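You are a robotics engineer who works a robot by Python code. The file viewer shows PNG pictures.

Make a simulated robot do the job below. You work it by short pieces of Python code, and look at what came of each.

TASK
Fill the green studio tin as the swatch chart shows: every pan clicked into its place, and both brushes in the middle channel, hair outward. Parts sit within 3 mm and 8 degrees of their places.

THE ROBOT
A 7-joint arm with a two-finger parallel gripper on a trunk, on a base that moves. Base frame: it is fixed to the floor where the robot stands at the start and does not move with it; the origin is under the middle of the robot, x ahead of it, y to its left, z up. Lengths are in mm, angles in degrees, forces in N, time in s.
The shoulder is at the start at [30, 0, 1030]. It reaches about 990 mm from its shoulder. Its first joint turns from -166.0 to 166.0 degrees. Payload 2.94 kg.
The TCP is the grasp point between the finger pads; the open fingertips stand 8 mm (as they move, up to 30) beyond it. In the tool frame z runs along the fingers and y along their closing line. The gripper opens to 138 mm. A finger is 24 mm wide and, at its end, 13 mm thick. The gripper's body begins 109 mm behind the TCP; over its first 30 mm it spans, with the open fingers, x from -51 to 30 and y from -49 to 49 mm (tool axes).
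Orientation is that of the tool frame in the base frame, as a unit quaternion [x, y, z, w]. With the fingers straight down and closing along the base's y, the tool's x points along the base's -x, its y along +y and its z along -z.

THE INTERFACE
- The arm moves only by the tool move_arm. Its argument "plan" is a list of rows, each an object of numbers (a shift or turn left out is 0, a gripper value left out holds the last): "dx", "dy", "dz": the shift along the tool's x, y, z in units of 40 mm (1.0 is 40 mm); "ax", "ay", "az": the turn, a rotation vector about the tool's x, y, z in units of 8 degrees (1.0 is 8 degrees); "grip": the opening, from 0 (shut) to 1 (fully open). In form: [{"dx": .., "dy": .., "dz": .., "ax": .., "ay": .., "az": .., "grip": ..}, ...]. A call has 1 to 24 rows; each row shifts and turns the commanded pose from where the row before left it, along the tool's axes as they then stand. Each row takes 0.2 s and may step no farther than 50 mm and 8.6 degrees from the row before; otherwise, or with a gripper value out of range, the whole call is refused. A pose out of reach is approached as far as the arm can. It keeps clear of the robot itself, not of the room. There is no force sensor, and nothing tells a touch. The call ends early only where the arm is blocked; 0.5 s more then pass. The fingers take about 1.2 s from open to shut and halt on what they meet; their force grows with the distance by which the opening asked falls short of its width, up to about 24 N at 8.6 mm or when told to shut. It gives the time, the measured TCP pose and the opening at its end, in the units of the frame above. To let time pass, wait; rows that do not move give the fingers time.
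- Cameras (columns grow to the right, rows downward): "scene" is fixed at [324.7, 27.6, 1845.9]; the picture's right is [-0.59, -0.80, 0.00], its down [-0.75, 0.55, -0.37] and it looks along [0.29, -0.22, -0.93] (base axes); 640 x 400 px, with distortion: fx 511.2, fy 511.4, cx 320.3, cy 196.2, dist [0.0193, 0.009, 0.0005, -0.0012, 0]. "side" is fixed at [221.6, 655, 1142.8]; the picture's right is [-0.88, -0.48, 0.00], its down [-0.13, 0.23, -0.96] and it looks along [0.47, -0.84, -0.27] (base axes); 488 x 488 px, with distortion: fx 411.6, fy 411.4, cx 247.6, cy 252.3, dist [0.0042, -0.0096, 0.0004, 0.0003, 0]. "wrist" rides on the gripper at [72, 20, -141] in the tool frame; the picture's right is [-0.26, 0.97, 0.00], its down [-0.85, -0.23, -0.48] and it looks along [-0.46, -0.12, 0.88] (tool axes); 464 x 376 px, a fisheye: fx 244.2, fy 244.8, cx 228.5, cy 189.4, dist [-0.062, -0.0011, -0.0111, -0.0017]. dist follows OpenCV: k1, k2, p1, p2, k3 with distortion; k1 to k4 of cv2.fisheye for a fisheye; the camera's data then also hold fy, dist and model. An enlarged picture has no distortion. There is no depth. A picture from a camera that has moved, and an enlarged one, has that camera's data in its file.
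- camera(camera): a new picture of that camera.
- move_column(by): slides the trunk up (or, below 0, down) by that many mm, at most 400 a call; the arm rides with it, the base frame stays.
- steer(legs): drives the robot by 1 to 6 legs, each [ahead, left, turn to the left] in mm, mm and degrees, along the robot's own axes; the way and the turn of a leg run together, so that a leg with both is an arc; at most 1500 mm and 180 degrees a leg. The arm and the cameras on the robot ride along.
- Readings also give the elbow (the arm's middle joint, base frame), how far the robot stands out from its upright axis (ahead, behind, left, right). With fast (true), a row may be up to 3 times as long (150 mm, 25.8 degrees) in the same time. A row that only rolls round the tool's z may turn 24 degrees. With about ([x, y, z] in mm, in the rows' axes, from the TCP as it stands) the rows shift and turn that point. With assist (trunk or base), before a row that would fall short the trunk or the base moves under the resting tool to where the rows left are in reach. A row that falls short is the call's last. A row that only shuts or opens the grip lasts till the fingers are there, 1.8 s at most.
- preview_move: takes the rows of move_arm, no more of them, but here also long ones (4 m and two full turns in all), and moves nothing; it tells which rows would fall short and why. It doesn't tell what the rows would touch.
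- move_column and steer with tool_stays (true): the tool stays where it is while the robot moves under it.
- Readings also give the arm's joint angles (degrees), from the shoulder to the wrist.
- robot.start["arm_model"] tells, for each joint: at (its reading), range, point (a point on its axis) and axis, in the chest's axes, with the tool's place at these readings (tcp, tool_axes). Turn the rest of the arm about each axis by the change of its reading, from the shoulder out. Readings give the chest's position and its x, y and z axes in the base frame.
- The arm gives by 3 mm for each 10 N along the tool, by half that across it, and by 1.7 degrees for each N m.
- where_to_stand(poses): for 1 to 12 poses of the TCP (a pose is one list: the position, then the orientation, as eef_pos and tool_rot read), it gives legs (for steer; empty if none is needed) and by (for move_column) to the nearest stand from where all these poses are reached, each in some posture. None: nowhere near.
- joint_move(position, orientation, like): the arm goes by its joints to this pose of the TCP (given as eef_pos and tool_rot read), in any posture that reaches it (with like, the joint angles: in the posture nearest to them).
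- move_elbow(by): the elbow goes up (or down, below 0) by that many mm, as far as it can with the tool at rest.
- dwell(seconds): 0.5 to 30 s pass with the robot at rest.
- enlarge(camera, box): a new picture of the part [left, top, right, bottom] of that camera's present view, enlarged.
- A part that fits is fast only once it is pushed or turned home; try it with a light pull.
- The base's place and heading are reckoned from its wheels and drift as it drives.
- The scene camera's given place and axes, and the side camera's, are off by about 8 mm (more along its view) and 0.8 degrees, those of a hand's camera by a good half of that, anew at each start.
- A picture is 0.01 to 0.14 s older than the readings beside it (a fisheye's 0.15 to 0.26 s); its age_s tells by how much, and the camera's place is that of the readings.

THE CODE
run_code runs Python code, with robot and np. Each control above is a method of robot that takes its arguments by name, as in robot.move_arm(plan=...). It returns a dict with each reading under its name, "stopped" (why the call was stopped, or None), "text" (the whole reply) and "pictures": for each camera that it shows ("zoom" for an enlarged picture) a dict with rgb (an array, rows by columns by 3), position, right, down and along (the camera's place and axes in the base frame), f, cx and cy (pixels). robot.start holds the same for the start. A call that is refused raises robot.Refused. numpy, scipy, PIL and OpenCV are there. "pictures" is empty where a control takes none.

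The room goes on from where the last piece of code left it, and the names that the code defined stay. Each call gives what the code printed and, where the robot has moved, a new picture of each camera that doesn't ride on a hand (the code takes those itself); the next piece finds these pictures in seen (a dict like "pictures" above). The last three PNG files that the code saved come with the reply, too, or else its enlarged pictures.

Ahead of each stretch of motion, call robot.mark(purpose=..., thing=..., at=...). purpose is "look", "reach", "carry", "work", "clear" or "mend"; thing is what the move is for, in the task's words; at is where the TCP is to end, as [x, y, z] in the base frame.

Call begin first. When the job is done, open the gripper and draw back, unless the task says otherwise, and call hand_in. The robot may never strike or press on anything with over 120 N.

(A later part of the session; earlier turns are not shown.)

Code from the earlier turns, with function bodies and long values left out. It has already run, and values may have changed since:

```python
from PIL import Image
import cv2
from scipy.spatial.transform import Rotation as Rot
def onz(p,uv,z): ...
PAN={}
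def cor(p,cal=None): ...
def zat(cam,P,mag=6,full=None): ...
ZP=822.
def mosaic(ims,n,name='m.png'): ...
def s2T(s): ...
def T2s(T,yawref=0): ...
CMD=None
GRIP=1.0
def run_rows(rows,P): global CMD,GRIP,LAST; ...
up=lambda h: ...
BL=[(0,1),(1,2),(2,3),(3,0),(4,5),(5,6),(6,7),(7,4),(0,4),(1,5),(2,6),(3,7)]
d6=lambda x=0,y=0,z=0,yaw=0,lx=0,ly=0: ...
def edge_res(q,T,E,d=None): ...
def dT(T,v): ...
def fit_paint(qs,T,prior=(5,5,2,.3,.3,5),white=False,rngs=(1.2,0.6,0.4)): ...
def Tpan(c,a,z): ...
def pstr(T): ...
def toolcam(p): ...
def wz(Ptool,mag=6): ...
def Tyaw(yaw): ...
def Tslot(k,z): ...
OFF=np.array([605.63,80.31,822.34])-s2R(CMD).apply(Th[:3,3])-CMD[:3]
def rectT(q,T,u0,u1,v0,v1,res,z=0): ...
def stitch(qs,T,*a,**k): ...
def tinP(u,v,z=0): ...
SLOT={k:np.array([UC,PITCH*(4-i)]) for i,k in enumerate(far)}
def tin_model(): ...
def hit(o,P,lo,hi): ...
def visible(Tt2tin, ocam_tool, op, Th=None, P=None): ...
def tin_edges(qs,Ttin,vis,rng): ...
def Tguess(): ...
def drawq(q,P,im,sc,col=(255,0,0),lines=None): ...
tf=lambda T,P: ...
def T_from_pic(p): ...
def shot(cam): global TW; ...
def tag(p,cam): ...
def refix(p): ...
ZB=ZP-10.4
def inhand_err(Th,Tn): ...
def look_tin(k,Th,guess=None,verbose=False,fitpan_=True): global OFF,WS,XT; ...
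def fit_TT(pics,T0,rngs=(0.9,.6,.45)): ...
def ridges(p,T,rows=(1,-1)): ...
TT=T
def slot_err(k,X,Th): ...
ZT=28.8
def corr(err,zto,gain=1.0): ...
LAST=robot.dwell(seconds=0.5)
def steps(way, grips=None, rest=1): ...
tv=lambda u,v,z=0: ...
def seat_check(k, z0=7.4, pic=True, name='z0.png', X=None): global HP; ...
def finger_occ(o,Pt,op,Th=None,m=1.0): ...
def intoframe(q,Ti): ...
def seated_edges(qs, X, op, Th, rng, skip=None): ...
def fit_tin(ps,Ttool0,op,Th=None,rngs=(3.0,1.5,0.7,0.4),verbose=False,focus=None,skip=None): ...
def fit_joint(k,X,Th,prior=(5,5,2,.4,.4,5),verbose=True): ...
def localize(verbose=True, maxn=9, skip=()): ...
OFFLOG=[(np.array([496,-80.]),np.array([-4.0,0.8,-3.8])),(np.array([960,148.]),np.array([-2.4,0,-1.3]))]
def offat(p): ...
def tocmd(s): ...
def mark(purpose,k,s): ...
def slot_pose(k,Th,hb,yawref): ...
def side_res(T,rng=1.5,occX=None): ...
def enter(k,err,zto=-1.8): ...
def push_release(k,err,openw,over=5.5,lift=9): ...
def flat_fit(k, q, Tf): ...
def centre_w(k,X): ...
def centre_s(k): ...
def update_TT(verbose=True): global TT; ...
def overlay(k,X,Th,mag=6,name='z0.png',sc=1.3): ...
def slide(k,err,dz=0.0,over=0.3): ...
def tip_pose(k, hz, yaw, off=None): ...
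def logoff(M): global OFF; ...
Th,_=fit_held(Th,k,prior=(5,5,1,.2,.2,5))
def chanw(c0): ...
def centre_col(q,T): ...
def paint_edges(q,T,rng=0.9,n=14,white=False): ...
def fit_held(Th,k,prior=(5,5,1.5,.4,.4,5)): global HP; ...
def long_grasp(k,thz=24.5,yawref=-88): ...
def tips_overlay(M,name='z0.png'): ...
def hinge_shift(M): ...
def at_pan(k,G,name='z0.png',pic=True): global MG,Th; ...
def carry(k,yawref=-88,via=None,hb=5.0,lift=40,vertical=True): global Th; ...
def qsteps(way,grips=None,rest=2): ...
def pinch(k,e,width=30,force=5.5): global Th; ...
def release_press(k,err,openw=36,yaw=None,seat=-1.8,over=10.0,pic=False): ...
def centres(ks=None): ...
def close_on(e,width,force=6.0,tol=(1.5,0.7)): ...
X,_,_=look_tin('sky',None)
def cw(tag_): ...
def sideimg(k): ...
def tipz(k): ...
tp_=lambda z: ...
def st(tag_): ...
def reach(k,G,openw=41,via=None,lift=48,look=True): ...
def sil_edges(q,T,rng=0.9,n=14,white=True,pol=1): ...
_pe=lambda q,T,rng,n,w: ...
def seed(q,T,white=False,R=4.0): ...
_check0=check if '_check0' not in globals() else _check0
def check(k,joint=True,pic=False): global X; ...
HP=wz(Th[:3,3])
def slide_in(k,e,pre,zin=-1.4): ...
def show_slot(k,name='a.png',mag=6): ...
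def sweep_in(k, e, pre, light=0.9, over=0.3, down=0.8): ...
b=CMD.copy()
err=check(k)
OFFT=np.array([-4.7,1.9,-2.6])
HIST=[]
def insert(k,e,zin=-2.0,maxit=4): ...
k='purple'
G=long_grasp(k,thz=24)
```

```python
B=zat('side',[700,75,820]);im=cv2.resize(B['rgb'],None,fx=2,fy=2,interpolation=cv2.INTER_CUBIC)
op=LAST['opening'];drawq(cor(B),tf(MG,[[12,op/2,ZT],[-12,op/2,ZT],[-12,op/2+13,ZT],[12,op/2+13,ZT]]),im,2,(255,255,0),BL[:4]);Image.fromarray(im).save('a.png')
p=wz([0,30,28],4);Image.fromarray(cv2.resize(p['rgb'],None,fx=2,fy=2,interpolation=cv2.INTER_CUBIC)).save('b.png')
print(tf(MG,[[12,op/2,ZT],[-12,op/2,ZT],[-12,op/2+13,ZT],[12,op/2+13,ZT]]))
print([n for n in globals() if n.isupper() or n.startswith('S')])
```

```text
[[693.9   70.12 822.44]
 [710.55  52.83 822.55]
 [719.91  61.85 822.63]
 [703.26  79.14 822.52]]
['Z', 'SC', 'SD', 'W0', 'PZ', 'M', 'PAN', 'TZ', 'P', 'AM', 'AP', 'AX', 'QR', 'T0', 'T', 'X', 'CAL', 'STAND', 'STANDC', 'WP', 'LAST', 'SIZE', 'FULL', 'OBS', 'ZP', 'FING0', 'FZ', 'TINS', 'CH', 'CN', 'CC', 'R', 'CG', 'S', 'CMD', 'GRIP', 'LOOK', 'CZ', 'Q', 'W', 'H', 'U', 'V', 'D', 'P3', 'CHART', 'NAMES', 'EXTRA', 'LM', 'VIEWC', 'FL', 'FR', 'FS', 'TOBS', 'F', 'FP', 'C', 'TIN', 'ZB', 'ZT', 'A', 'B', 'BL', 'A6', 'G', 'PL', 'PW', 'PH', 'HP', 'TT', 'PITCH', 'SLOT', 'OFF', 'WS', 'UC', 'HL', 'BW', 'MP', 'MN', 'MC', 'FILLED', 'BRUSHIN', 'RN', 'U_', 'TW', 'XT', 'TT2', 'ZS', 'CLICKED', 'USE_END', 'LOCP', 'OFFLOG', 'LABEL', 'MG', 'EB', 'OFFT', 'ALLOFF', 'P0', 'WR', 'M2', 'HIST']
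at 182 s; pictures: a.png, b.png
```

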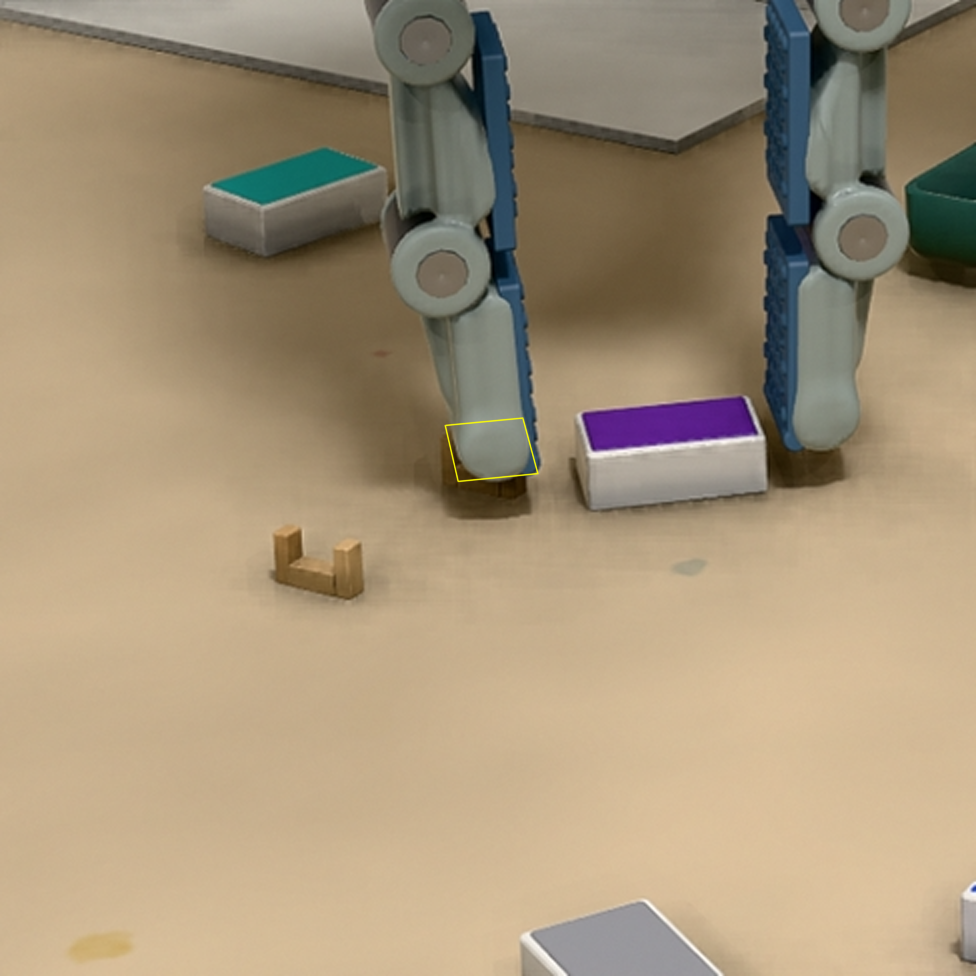

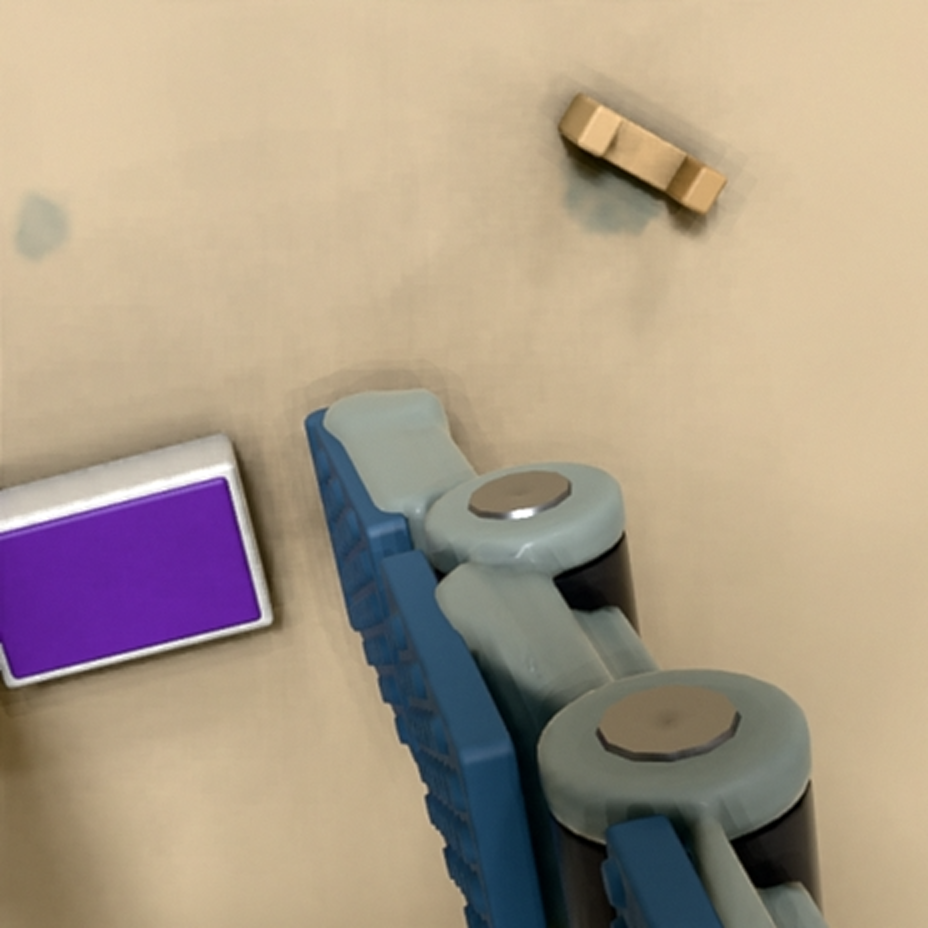

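```python
av=np.array([np.cos(np.radians(PAN[k]['a'])),np.sin(np.radians(PAN[k]['a'])),0]);nv=np.array([-av[1],av[0],0])
q=cor(B);print('rest posts',onz(q,[[512/2,497/2],[450/2,487/2],[350/2,597/2],[287/2,585/2]],ZB))
G2=G+d6(*(-5*av));mark('mend',k,G2)
b=CMD.copy();qsteps([b+up(3.0),b+d6(*(-2*av))+up(4.2),b+d6(*(-6.2*av))+up(4.0),b+d6(*(-6.2*av))+up(3.0)])
e=at_pan(k,G2)
```

```text
rest posts [[704.75  63.54 813.26]
 [716.5   65.29 813.26]
 [702.83 107.35 813.26]
 [714.67 108.71 813.26]]
purple v [-0.02  0.07 -0.78] hinge [array([-2.,  3.]), array([0.5, 3. ])] size z 28.4 [56] [0.006] | hand err [ 0.33 -0.02  3.94  0.03  0.39  0.02] in hand [ 0.37  4.83 27.97]
at 183 s; pictures: scene, side, z0.png
```

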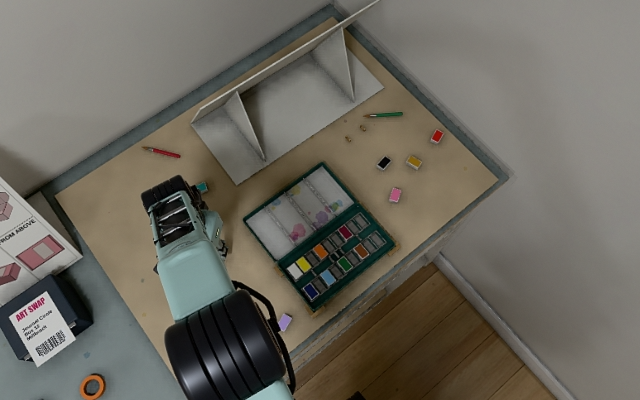

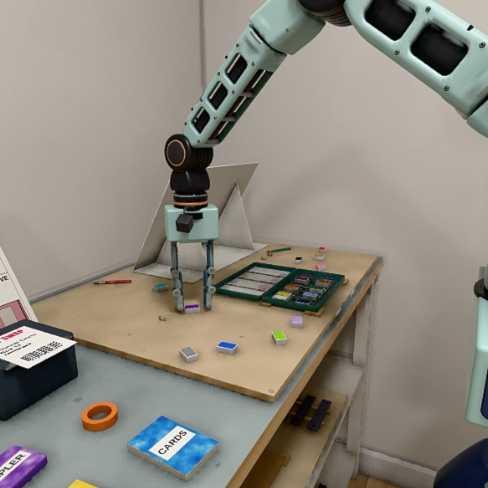

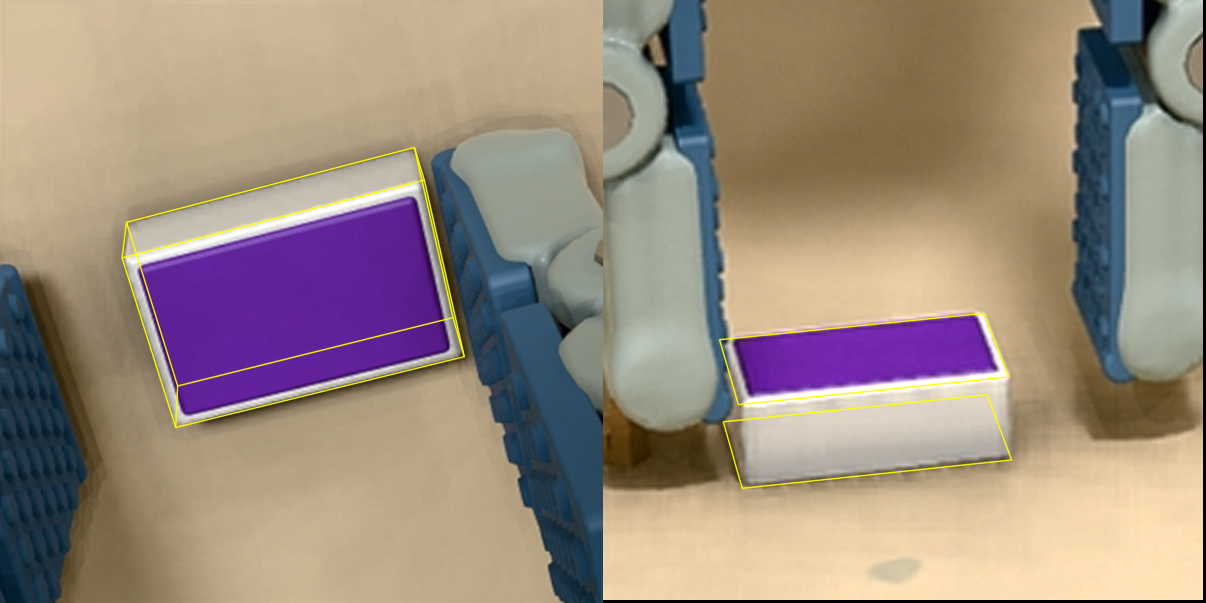

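```python
mark('reach',k,G2);b=CMD.copy()
qsteps([b+up(-1.2),b+up(-1.5),b+up(-2.4),b+up(-3.6)],[None,34/138,None,None],rest=1)
PAN[k]['c0']=np.array(PAN[k]['c']).copy();PAN[k]['c']=PAN[k]['c0']-3*av[:2]
M=localize(skip=(k,),verbose=True);T,i=fit_held(np.linalg.inv(M)@Tpan(PAN[k]['c'],PAN[k]['a'],ZP),k,prior=(5,5,3,.05,.05,5));print(T[:3,3],i['n'],i['med'],LAST['opening']);overlay(None,np.linalg.inv(TT)@M,T);Th=T
```

```text
loc n 3 rms 0.03 v [ 0.72 -0.17 -0.51 -0.02 -0.07  0.04] true-cmd [-4.26  0.84 -2.35  0.07 -0.15  0.18]
[ 0.61  1.53 23.93] [56] [0.005] 40.7
at 185 s; pictures: scene, side, z0.png
```

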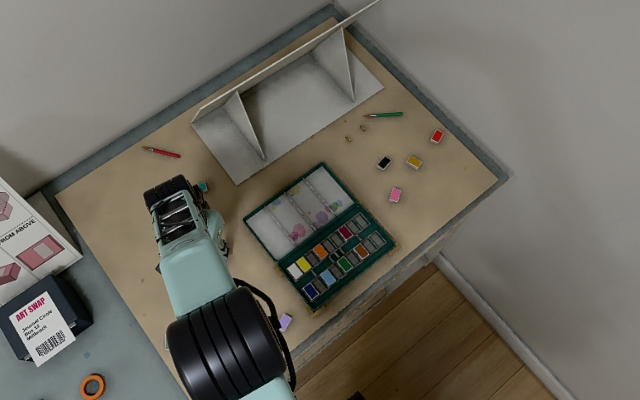

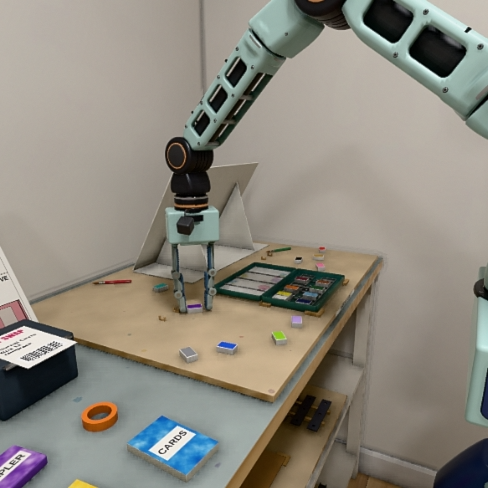

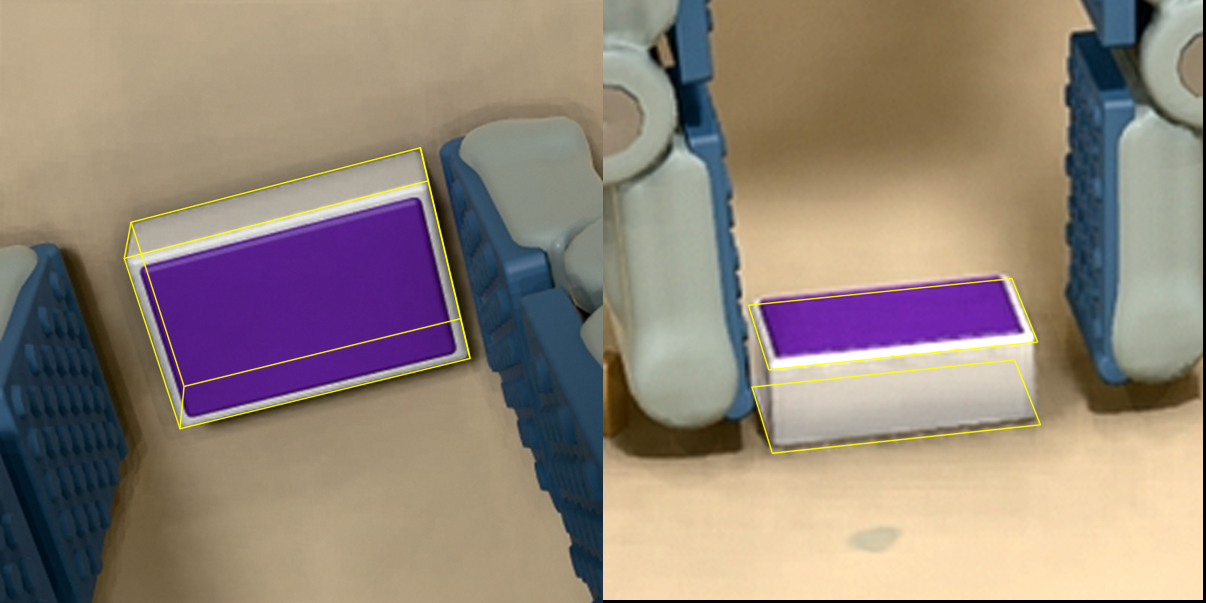

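```python
def steps(way,grips=None,rest=1):
    W=[];g=GRIP
    for i,w in enumerate(way):
        if grips is not None and grips[i] is not None:g=grips[i]
        W.append(np.r_[w,g])
    W+= [W[-1]]*rest
    rows=[];Tp=s2T(CMD)
    for p in W:
        T=s2T(p);d=np.linalg.inv(Tp)@T;a=np.degrees(Rot.from_matrix(d[:3,:3]).as_rotvec())/8;t=d[:3,3]/40
        rows.append(dict(dx=float(t[0]),dy=float(t[1]),dz=float(t[2]),ax=float(a[0]),ay=float(a[1]),az=float(a[2]),grip=float(p[6])));Tp=T
    r=run_rows(rows,np.array(W));print('t',r['clock'],'open',r['opening'],'q',r['joint angles']);return r
pinch(k,np.zeros(6));err=carry(k)
B=zat('side',[700,75,820]);Image.fromarray(cv2.resize(B['rgb'],None,fx=2,fy=2,interpolation=cv2.INTER_CUBIC)).save('a.png');overlay(k,X,Th)
```

```text
open 30.3
held [ 0.55  0.17 23.07] [56] [0.006]
t 188.5 q [36.3, 46.4, -7.6, 86.7, 7.6, 47.4, 41.4] open 30.3
  purple ERR [-0.91 -1.93  5.18 -0.1  -0.06  0.04] wrist [-0.82 -1.66  5.82] hand [ 0.34  0.13 23.5 ] [56] [0.006] tin 497 208 0.09 off [-5.6  0.1 -2. ]
at 188 s; pictures: scene, side, a.png, z0.png
```

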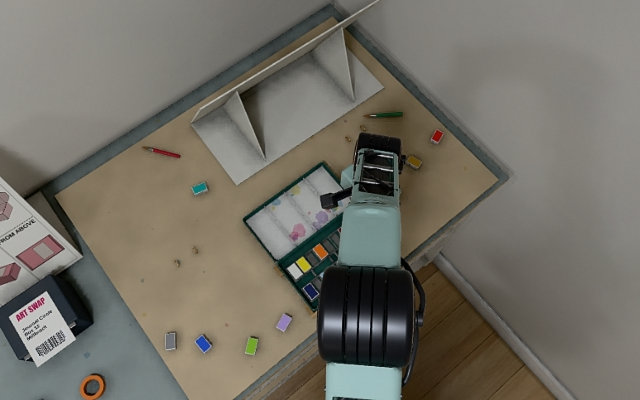

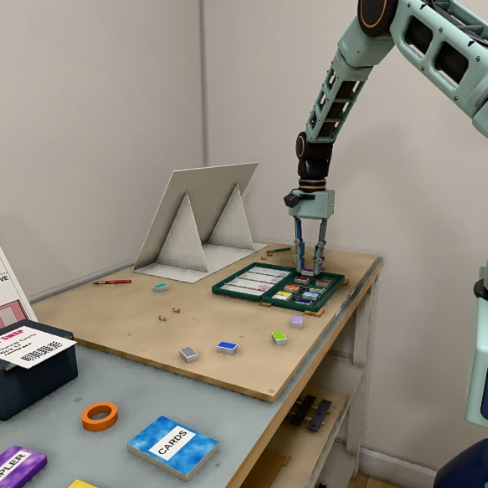

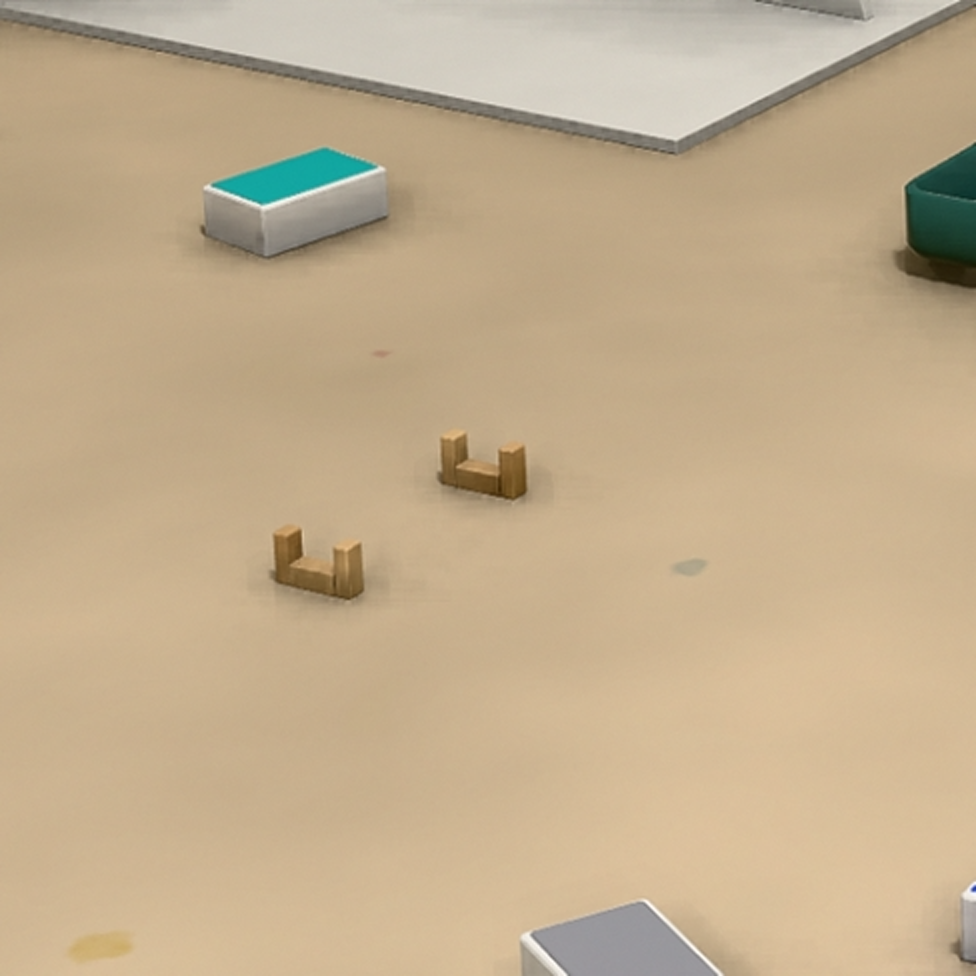

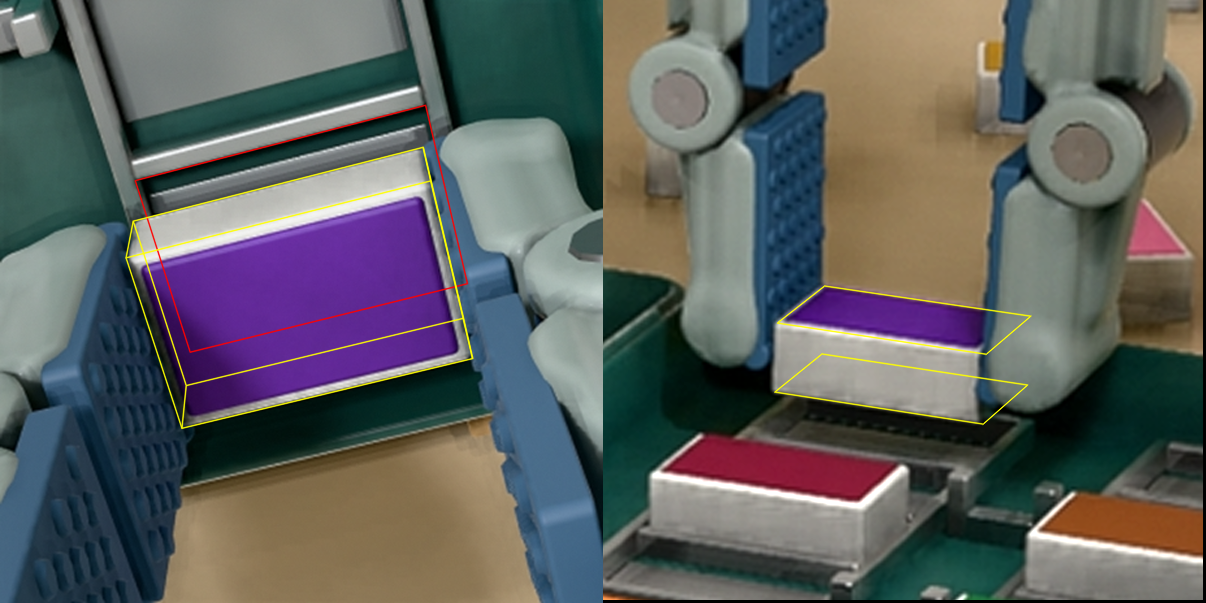

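```python
def insert(k,e,zin=-2.0,maxit=4):
    global OFFT
    pushed=False;L=[OFFT.copy()];Wt=[0.5]
    for it in range(maxit+1):
        HIST.append((k,e.copy(),OFF.copy()))
        if e[2]>0.4 or e[2]<-0.8:L.append(OFF.copy());Wt.append(1.)
        base=np.average(L,0,Wt)
        lat=np.abs(e[:2]).max();pre=OFF[2]-base[2]-0.3
        if (e[2]<-0.8 and lat<0.8) or it==maxit:break
        c=e.copy()
        if abs(c[3])<0.45:c[3]=0
        dev=(TT[:3,:3].T@(OFF-base))[:2]
        if e[2]>2.6:
            c[:2]-=0.9*dev;qsteps([corr(c,(e[2]+1.5)/2),corr(c,1.4)])
        elif e[2]>0.4:
            c[:2]=0.85*(c[:2]-0.5*dev)
            if np.abs(c[:2]).max()>1.2:qsteps([corr(c,max(e[2]-.5,0.9))])
            else:qsteps([corr(c,min(e[2],0.9)),corr(c,-0.2),corr(c,zin)])
            pushed=False
        elif lat<0.6 and pre<1.5 and not pushed:
            d=-e[:2]*0.75;b=CMD.copy();qsteps([b+tv(*d,-0.3),b+tv(*d,-1.3)]);pushed=True
        else:
            d=-0.8*e[:2];b=CMD+d6(yaw=-c[3]);p=max(pre,0.6)
            qsteps([b+tv(*(d*.3),p+0.3),b+tv(*d,p+0.5),b+tv(*d,p-0.4),b+tv(*d,p+zin)]);pushed=False
        e=check(k)
    OFFT=base
    overlay(k,X,Th);print('t',LAST['clock'],'OFFT',OFFT);return e
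err=insert(k,err,maxit=3)
```

```text
purple ERR [-0.06  0.47  2.67 -0.08  0.    0.13] wrist [-0.07  0.33  2.32] hand [ 0.73  0.23 22.56] [56] [0.005] tin 466 184 0.08 off [-5.5  0.7 -1.7]
  purple ERR [-0.12  0.25  1.65 -0.09 -0.07  0.11] wrist [-0.14  0.04  1.15] hand [ 0.79  0.25 22.41] [56] [0.006] tin 462 184 0.08 off [-5.6  0.9 -1.6]
  purple ERR [ 0.29 -0.39 -2.76 -0.11 -0.12  0.13] wrist [ 0.25 -0.55 -3.16] hand [ 0.74  0.24 22.52] [56] [0.007] tin 460 185 0.09 off [-5.2  0.4 -2.2]
t 191.3 OFFT [-5.39  0.65 -1.94]
at 191 s; pictures: scene, side, z0.png
```

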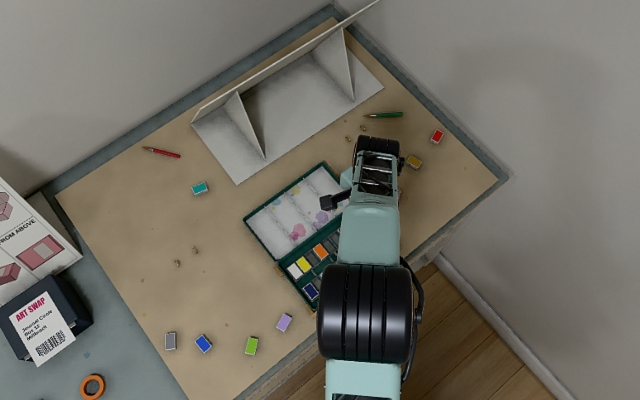

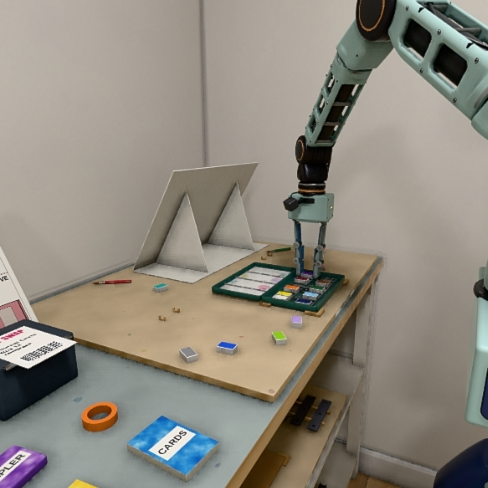

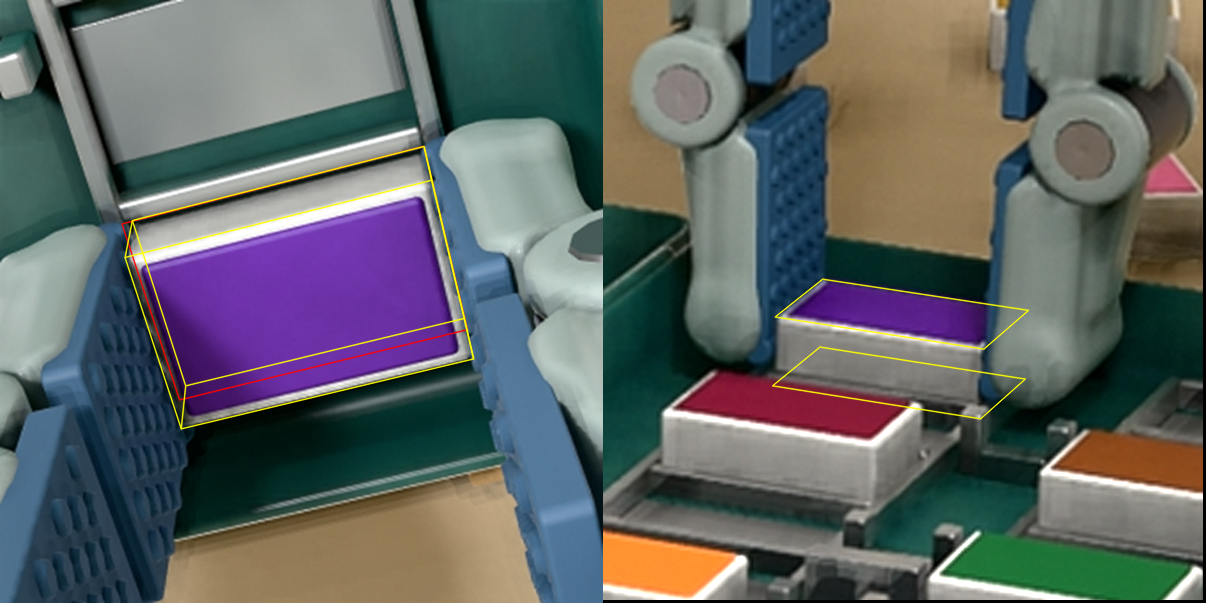

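```python
release_press(k,err)
def footprint(k,G,op=41):
    q=cor(zat('scene',np.r_[PAN[k]['c'],ZB+5]));s=1;im=q['rgb'].copy();T=s2T(G)
    for sg in(1,-1):drawq(q,tf(T,[[12,sg*op/2,ZT],[-12,sg*op/2,ZT],[-12,sg*(op/2+13),ZT],[12,sg*(op/2+13),ZT]]),im,s,(255,0,0),BL[:4])
    return im[:,120:520]
mosaic([footprint(n,long_grasp(n)) for n in('lav','lime','blue','grey','teal','red')],3,'a.png')
```

```text
pressed purple tip [-0.61  0.74 -3.39] give [-0.8  0.6  6.6] open 0.0
at 195 s; pictures: scene, side, a.png
```

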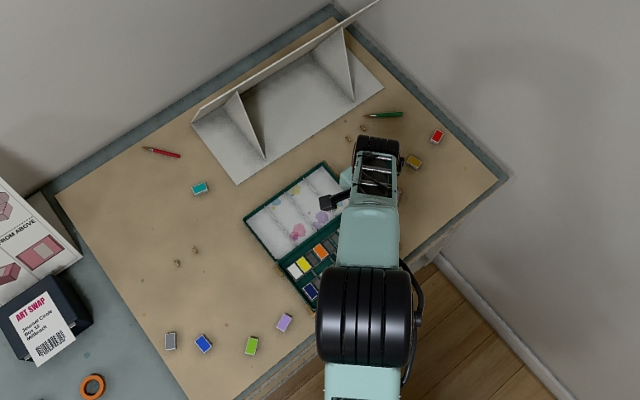

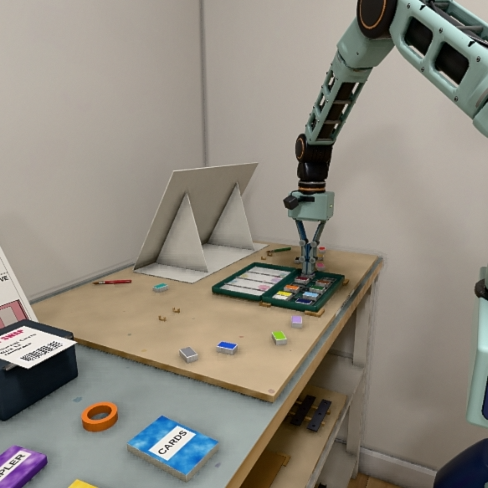

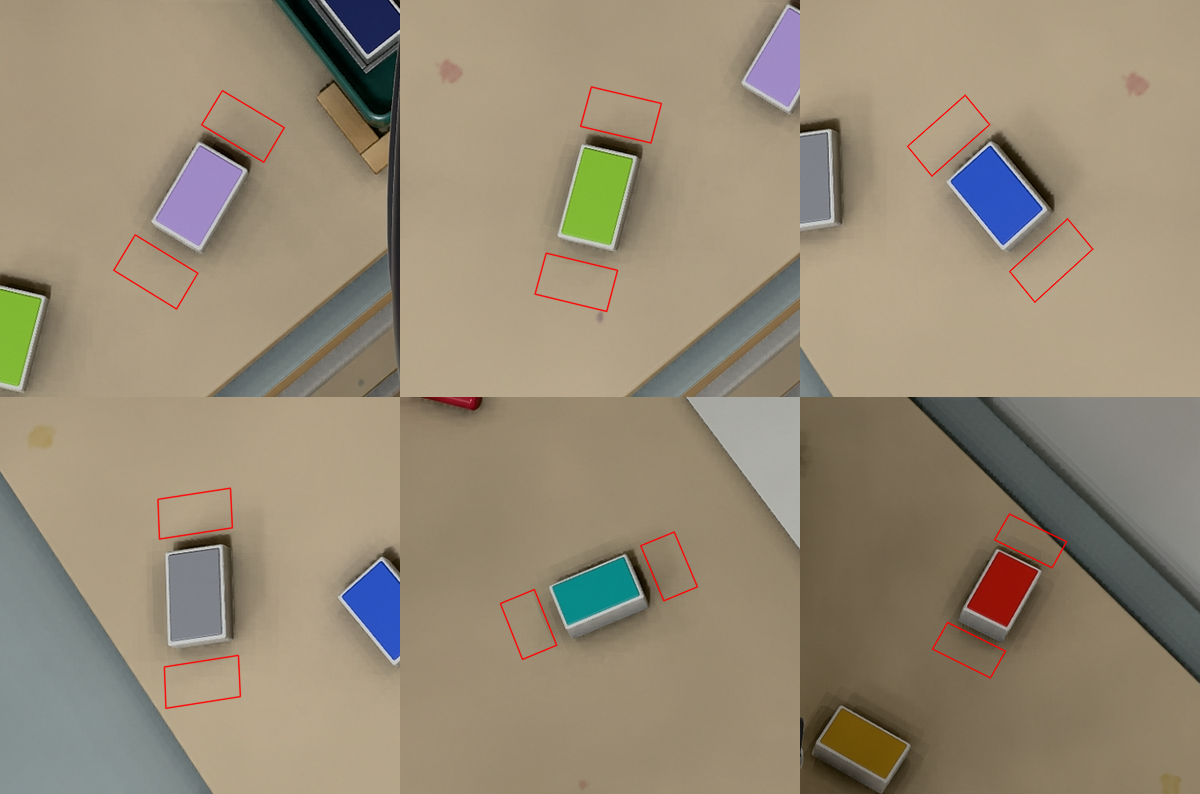

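```python
def refit(n,apply=True):
    q=cor(zat('scene',np.r_[PAN[n]['c'],ZP]));T0=Tpan(PAN[n]['c'],PAN[n]['a'],ZP)
    T,i=fit_paint([q],T0,prior=(5,5,.001,.001,.001,10),rngs=(1.8,1.2,.7,.5,.4));p=pstr(T)
    print(n,p[:2]-PAN[n]['c'],(p[3]-PAN[n]['a']+90)%180-90,i['n'],i['med'])
    if apply and i['n'][0]>44:PAN[n]['c']=p[:2].copy();PAN[n]['a']=p[3]
for n in('lav','lime','blue','grey','teal','red'):refit(n,n=='grey')
k='lav';G=long_grasp(k,thz=25);print(G);OFFLOG[0]=(OFFLOG[0][0],OFFT.copy());OFFLOG[1]=(OFFLOG[1][0],np.array([-5,1.6,-2.1]));e=reach(k,G)
update_TT();centres()
```

```text
lav [ 0.15 -0.12] 0.3839376991464576 [56] [0.049]
lime [ 0.05 -0.05] 0.2317793393227987 [56] [0.027]
blue [ 0.12 -0.15] 0.17237351025173098 [56] [0.035]
grey [ 0.1  -0.03] -0.681094791323801 [56] [0.025]
teal [ 0.11 -0.1 ] 0.2065864778585791 [56] [0.046]
red [ 0.03 -0.03] -0.1271446803914813 [56] [0.061]
[ 478.66   -0.55  848.66 -157.13    0.      0.  ]
t 197.8 q [1.0, 28.3, -19.7, 128.9, 21.3, 25.6, 119.3] open 40.1
lav v [-0.19  0.12  0.05] hinge [] size z 25.8 [56] [0.016] | hand err [ 0.91  0.03  0.77 -0.33  0.28 -0.25] in hand [-0.92 -0.28 25.77]
tin moved [ 0.02 -0.24] 0.02 n 584 186
  centres: navy [ 0.06  0.06 -0.02]; brown [ 0.03  0.03 -0.12]; green [0.02 0.06 0.29]; orange [0.04 0.05 0.24]; yellow [ 0.11  0.04 -0.29]; sky [0.05 0.05 0.01]; wine [-0.05 -0.03  0.04]; purple [ 0.01 -0.05  0.  ]
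at 198 s; pictures: scene, side, z0.png
```

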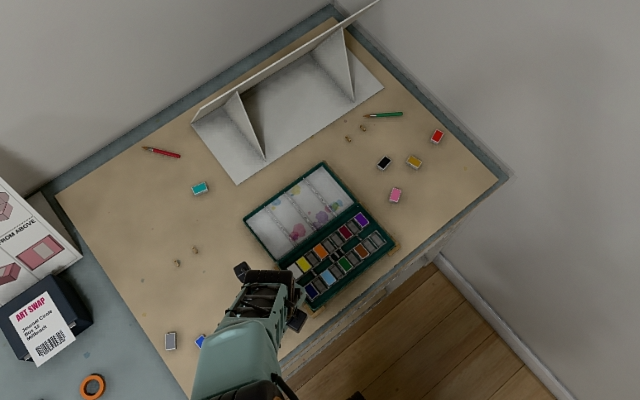

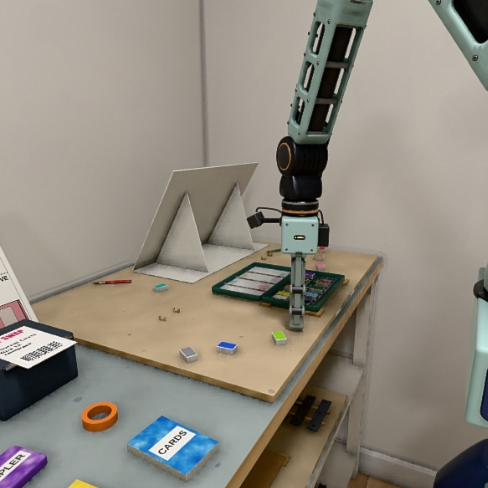

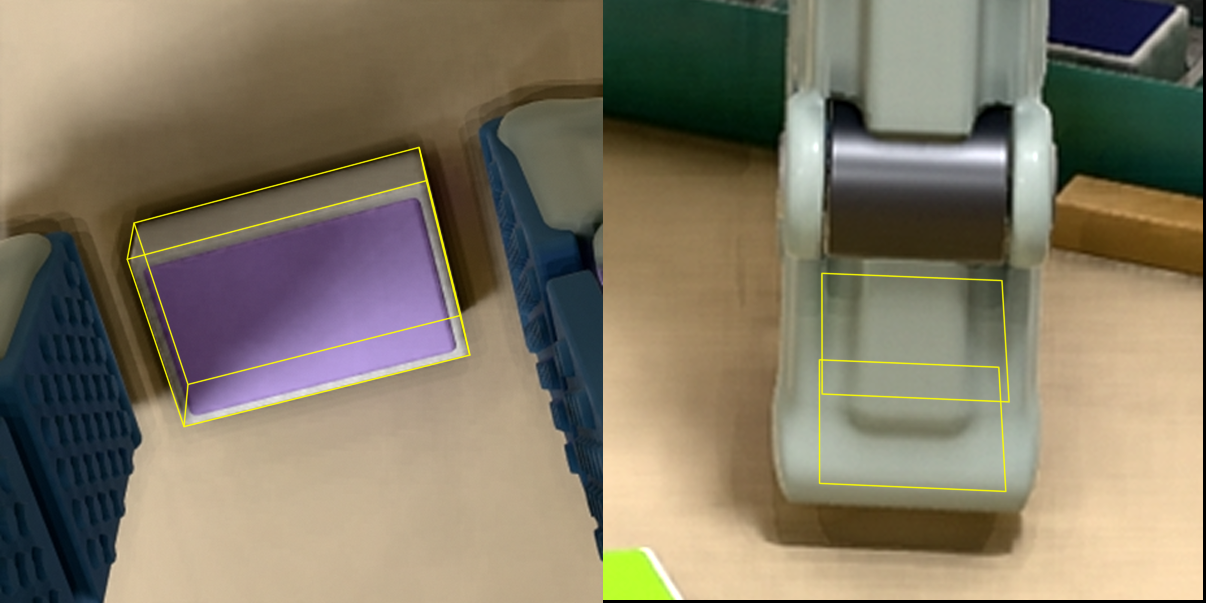

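```python
e[2]=0.3;pinch(k,e);err=carry(k);err=insert(k,err,zin=-1.7,maxit=3)
```

```text
open 30.2
held [-0.81 -1.02 21.59] [40] [0.055]
t 201.9 q [34.2, 44.1, -7.3, 91.3, 7.5, 44.8, 43.8] open 30.2
  lav ERR [ 1.63  1.67  4.51 -0.54 -0.31 -0.32] wrist [1.66 1.64 4.41] hand [-1.33  0.21 22.75] [53] [0.016] tin 474 182 0.09 off [-5.4  2.9 -1.3]
  lav ERR [ 1.34  1.26  3.85 -0.11 -0.28 -0.32] wrist [1.37 1.31 3.93] hand [-1.36  0.21 22.84] [54] [0.018] tin 474 182 0.08 off [-4.1  3.5  1.3]
  lav ERR [ 1.34  1.22  3.68 -0.03 -0.27 -0.3 ] wrist [1.37 1.29 3.78] hand [-1.36  0.23 22.77] [54] [0.015] tin 473 180 0.09 off [-3.5  4.   3.5]
  lav ERR [ 1.27  1.15  3.4  -0.19 -0.18 -0.12] wrist [1.28 1.23 3.57] hand [-1.37  0.22 22.8 ] [53] [0.014] tin 470 182 0.09 off [-3.   4.3  5.5]
t 204.6 OFFT [-4.12  3.31  1.79]
at 205 s; pictures: scene, side, z0.png
```

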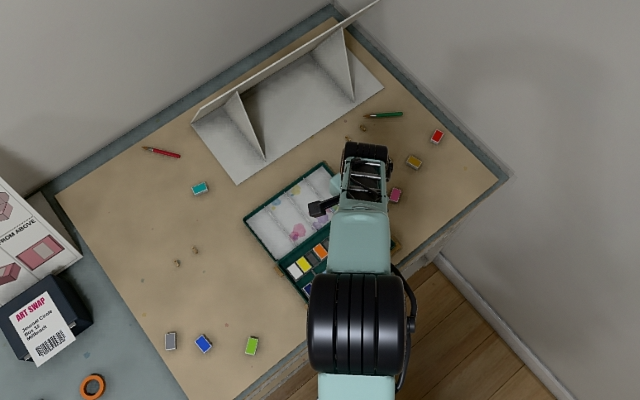

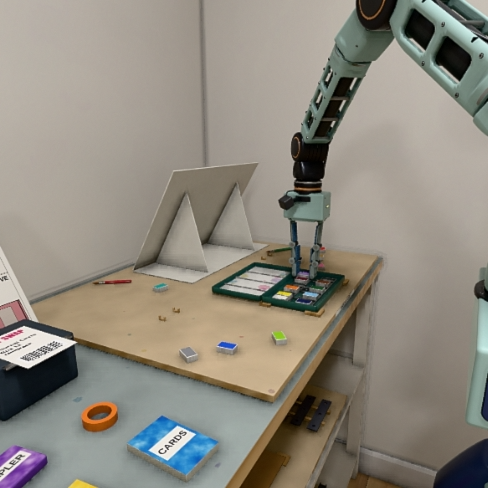

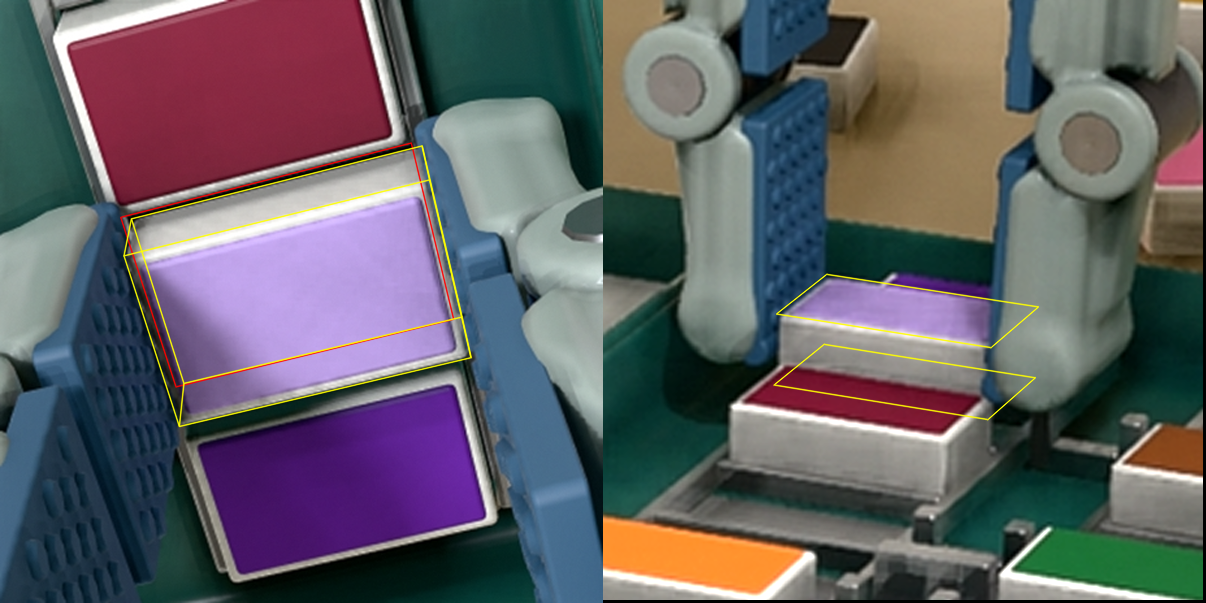

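```python
OFFT=np.array([-5.4,1.6,-1.7])
mark('mend',k,tinP(*SLOT[k],38))
Xs=T2s(TT@X,CMD[3]);tgt=Xs+tv(-1.3,-0.9,2.2)-d6(*OFFT);tgt[3:]=CMD[3:];print(tgt-CMD)
qsteps([CMD+up(5)+ (tgt-CMD)*np.r_[.5,.5,0,0,0,0],tgt+up(1.0),tgt]);err=check(k);overlay(k,X,Th)
print('wine',centre_w('wine',X),'purple',centre_w('purple',X),'tool',X[:3,3])
```

```text
[1.16 1.74 9.43 0.   0.   0.  ]
  lav ERR [ 0.48  0.25  5.89  0.05  0.02 -0.64] wrist [0.53 0.22 5.78] hand [-1.3   0.25 22.59] [52] [0.013] tin 472 181 0.08 off [-4.9  1.8 -1.6]
wine (array([-0.01, -0.01, -0.03]), 56, 0.026) purple (array([-0.04,  0.17, -0.03]), 56, 0.06) tool [ 26.01 -64.34  38.88]
at 206 s; pictures: scene, side, z0.png
```

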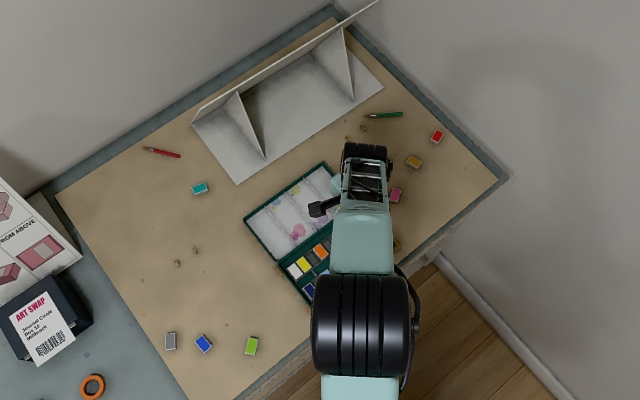

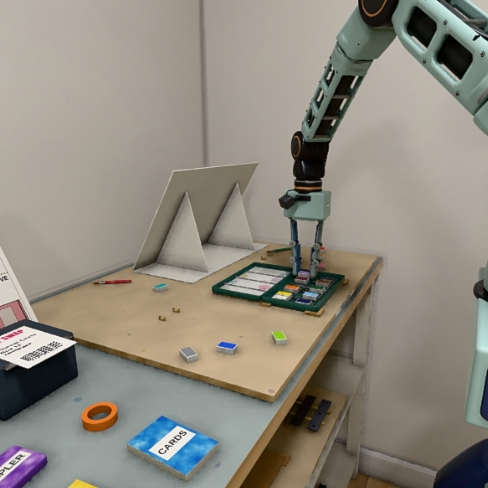

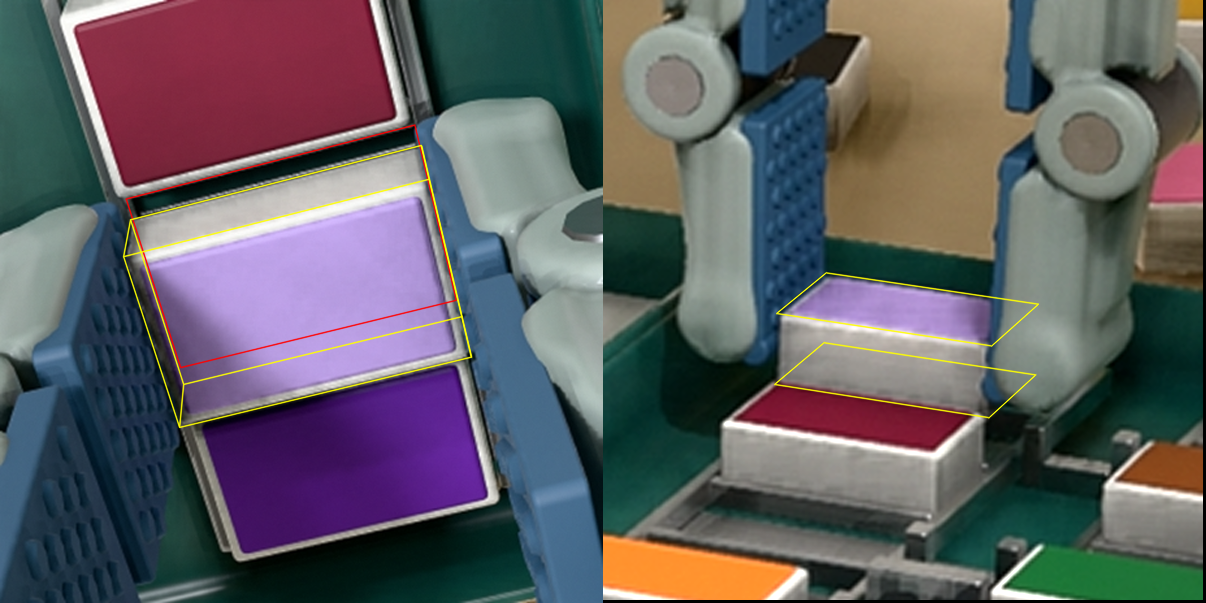

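```python
FIXTH=False
def check(k,joint=True,pic=False):
    global X
    if k!='white' and not FIXTH:return _check0(k,joint,pic)
    X,_,e=look_tin(k,Th,fitpan_=False);overlay(k,X,Th);return e
o=toolcam(HP)['position'];dd=Th[:3,3]-o;Th[:3,3]=o+dd*(23.45-o[2])/dd[2];FIXTH=True
err=slot_err(k,X,Th);print(err);mark('carry',k,tinP(*SLOT[k],33.5))
c=err.copy();c[3]=0;c[:2]*=0.85;qsteps([corr(c,3.5),corr(c,1.5)]);err=check(k)
```

```text
[ 0.4  -0.12  5.03  0.05  0.02 -0.64]
lav hand [-1.67  0.16 23.45]  | bottom [ 0.5  -0.09  2.84] ang [ 0.04  0.14 -0.61] | tin n 470 180 0.087 | off [-4.4   1.74 -0.29 -0.32  0.21  0.05]
at 207 s; pictures: scene, side, z0.png
```

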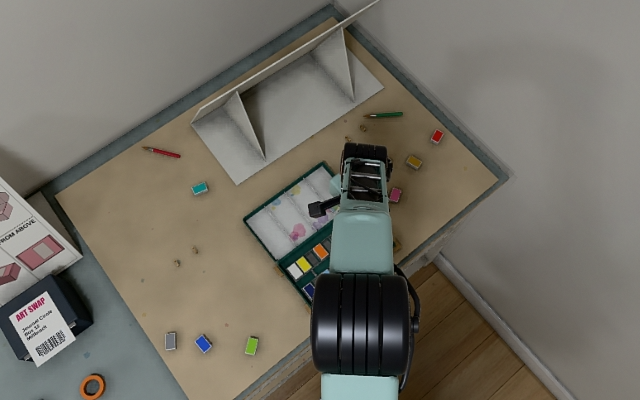

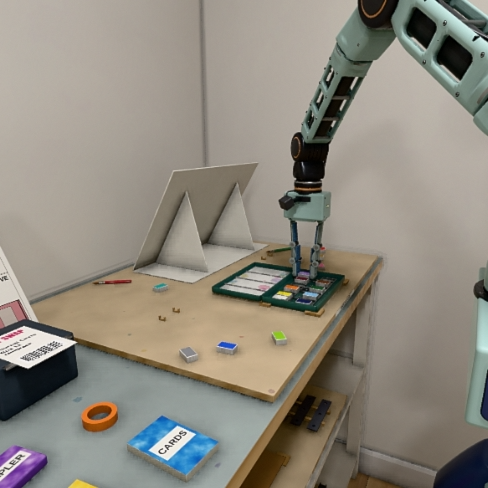

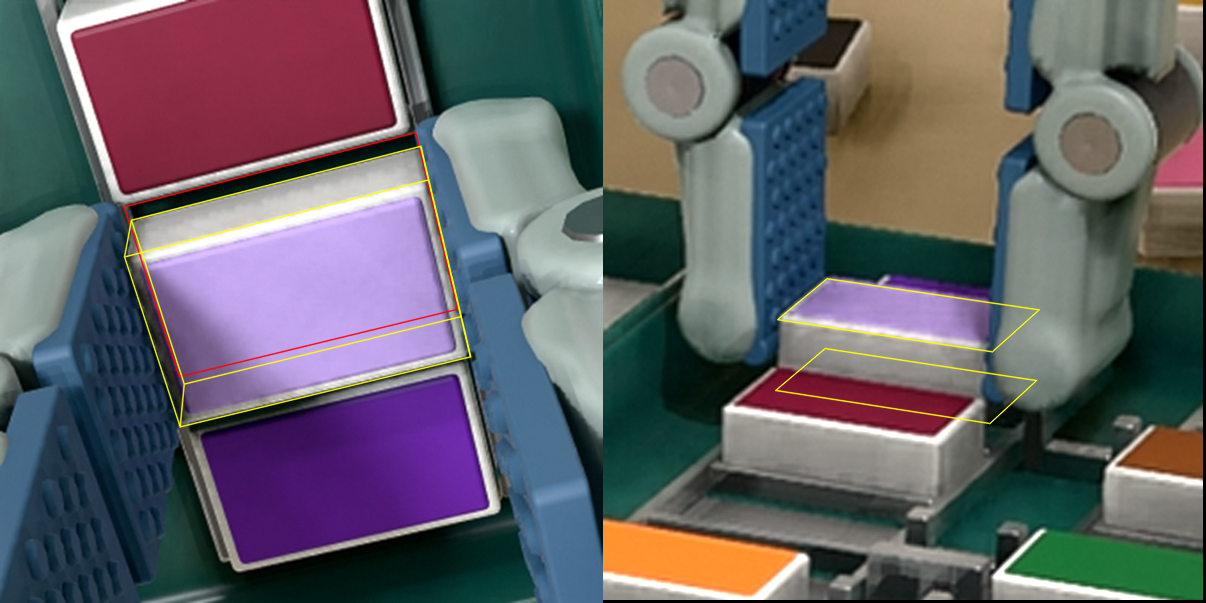

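```python
b=CMD.copy();qsteps([b+tv(-.2,0,1.4),b+tv(-.45,0,1.6)]);err=check(k)
```

```text
lav hand [-1.67  0.16 23.45]  | bottom [ 0.5  -0.09  2.7 ] ang [ 0.04  0.15 -0.61] | tin n 469 178 0.09 | off [-3.95  1.76 -2.03 -0.32  0.2   0.04]
at 208 s; pictures: scene, side, z0.png
```

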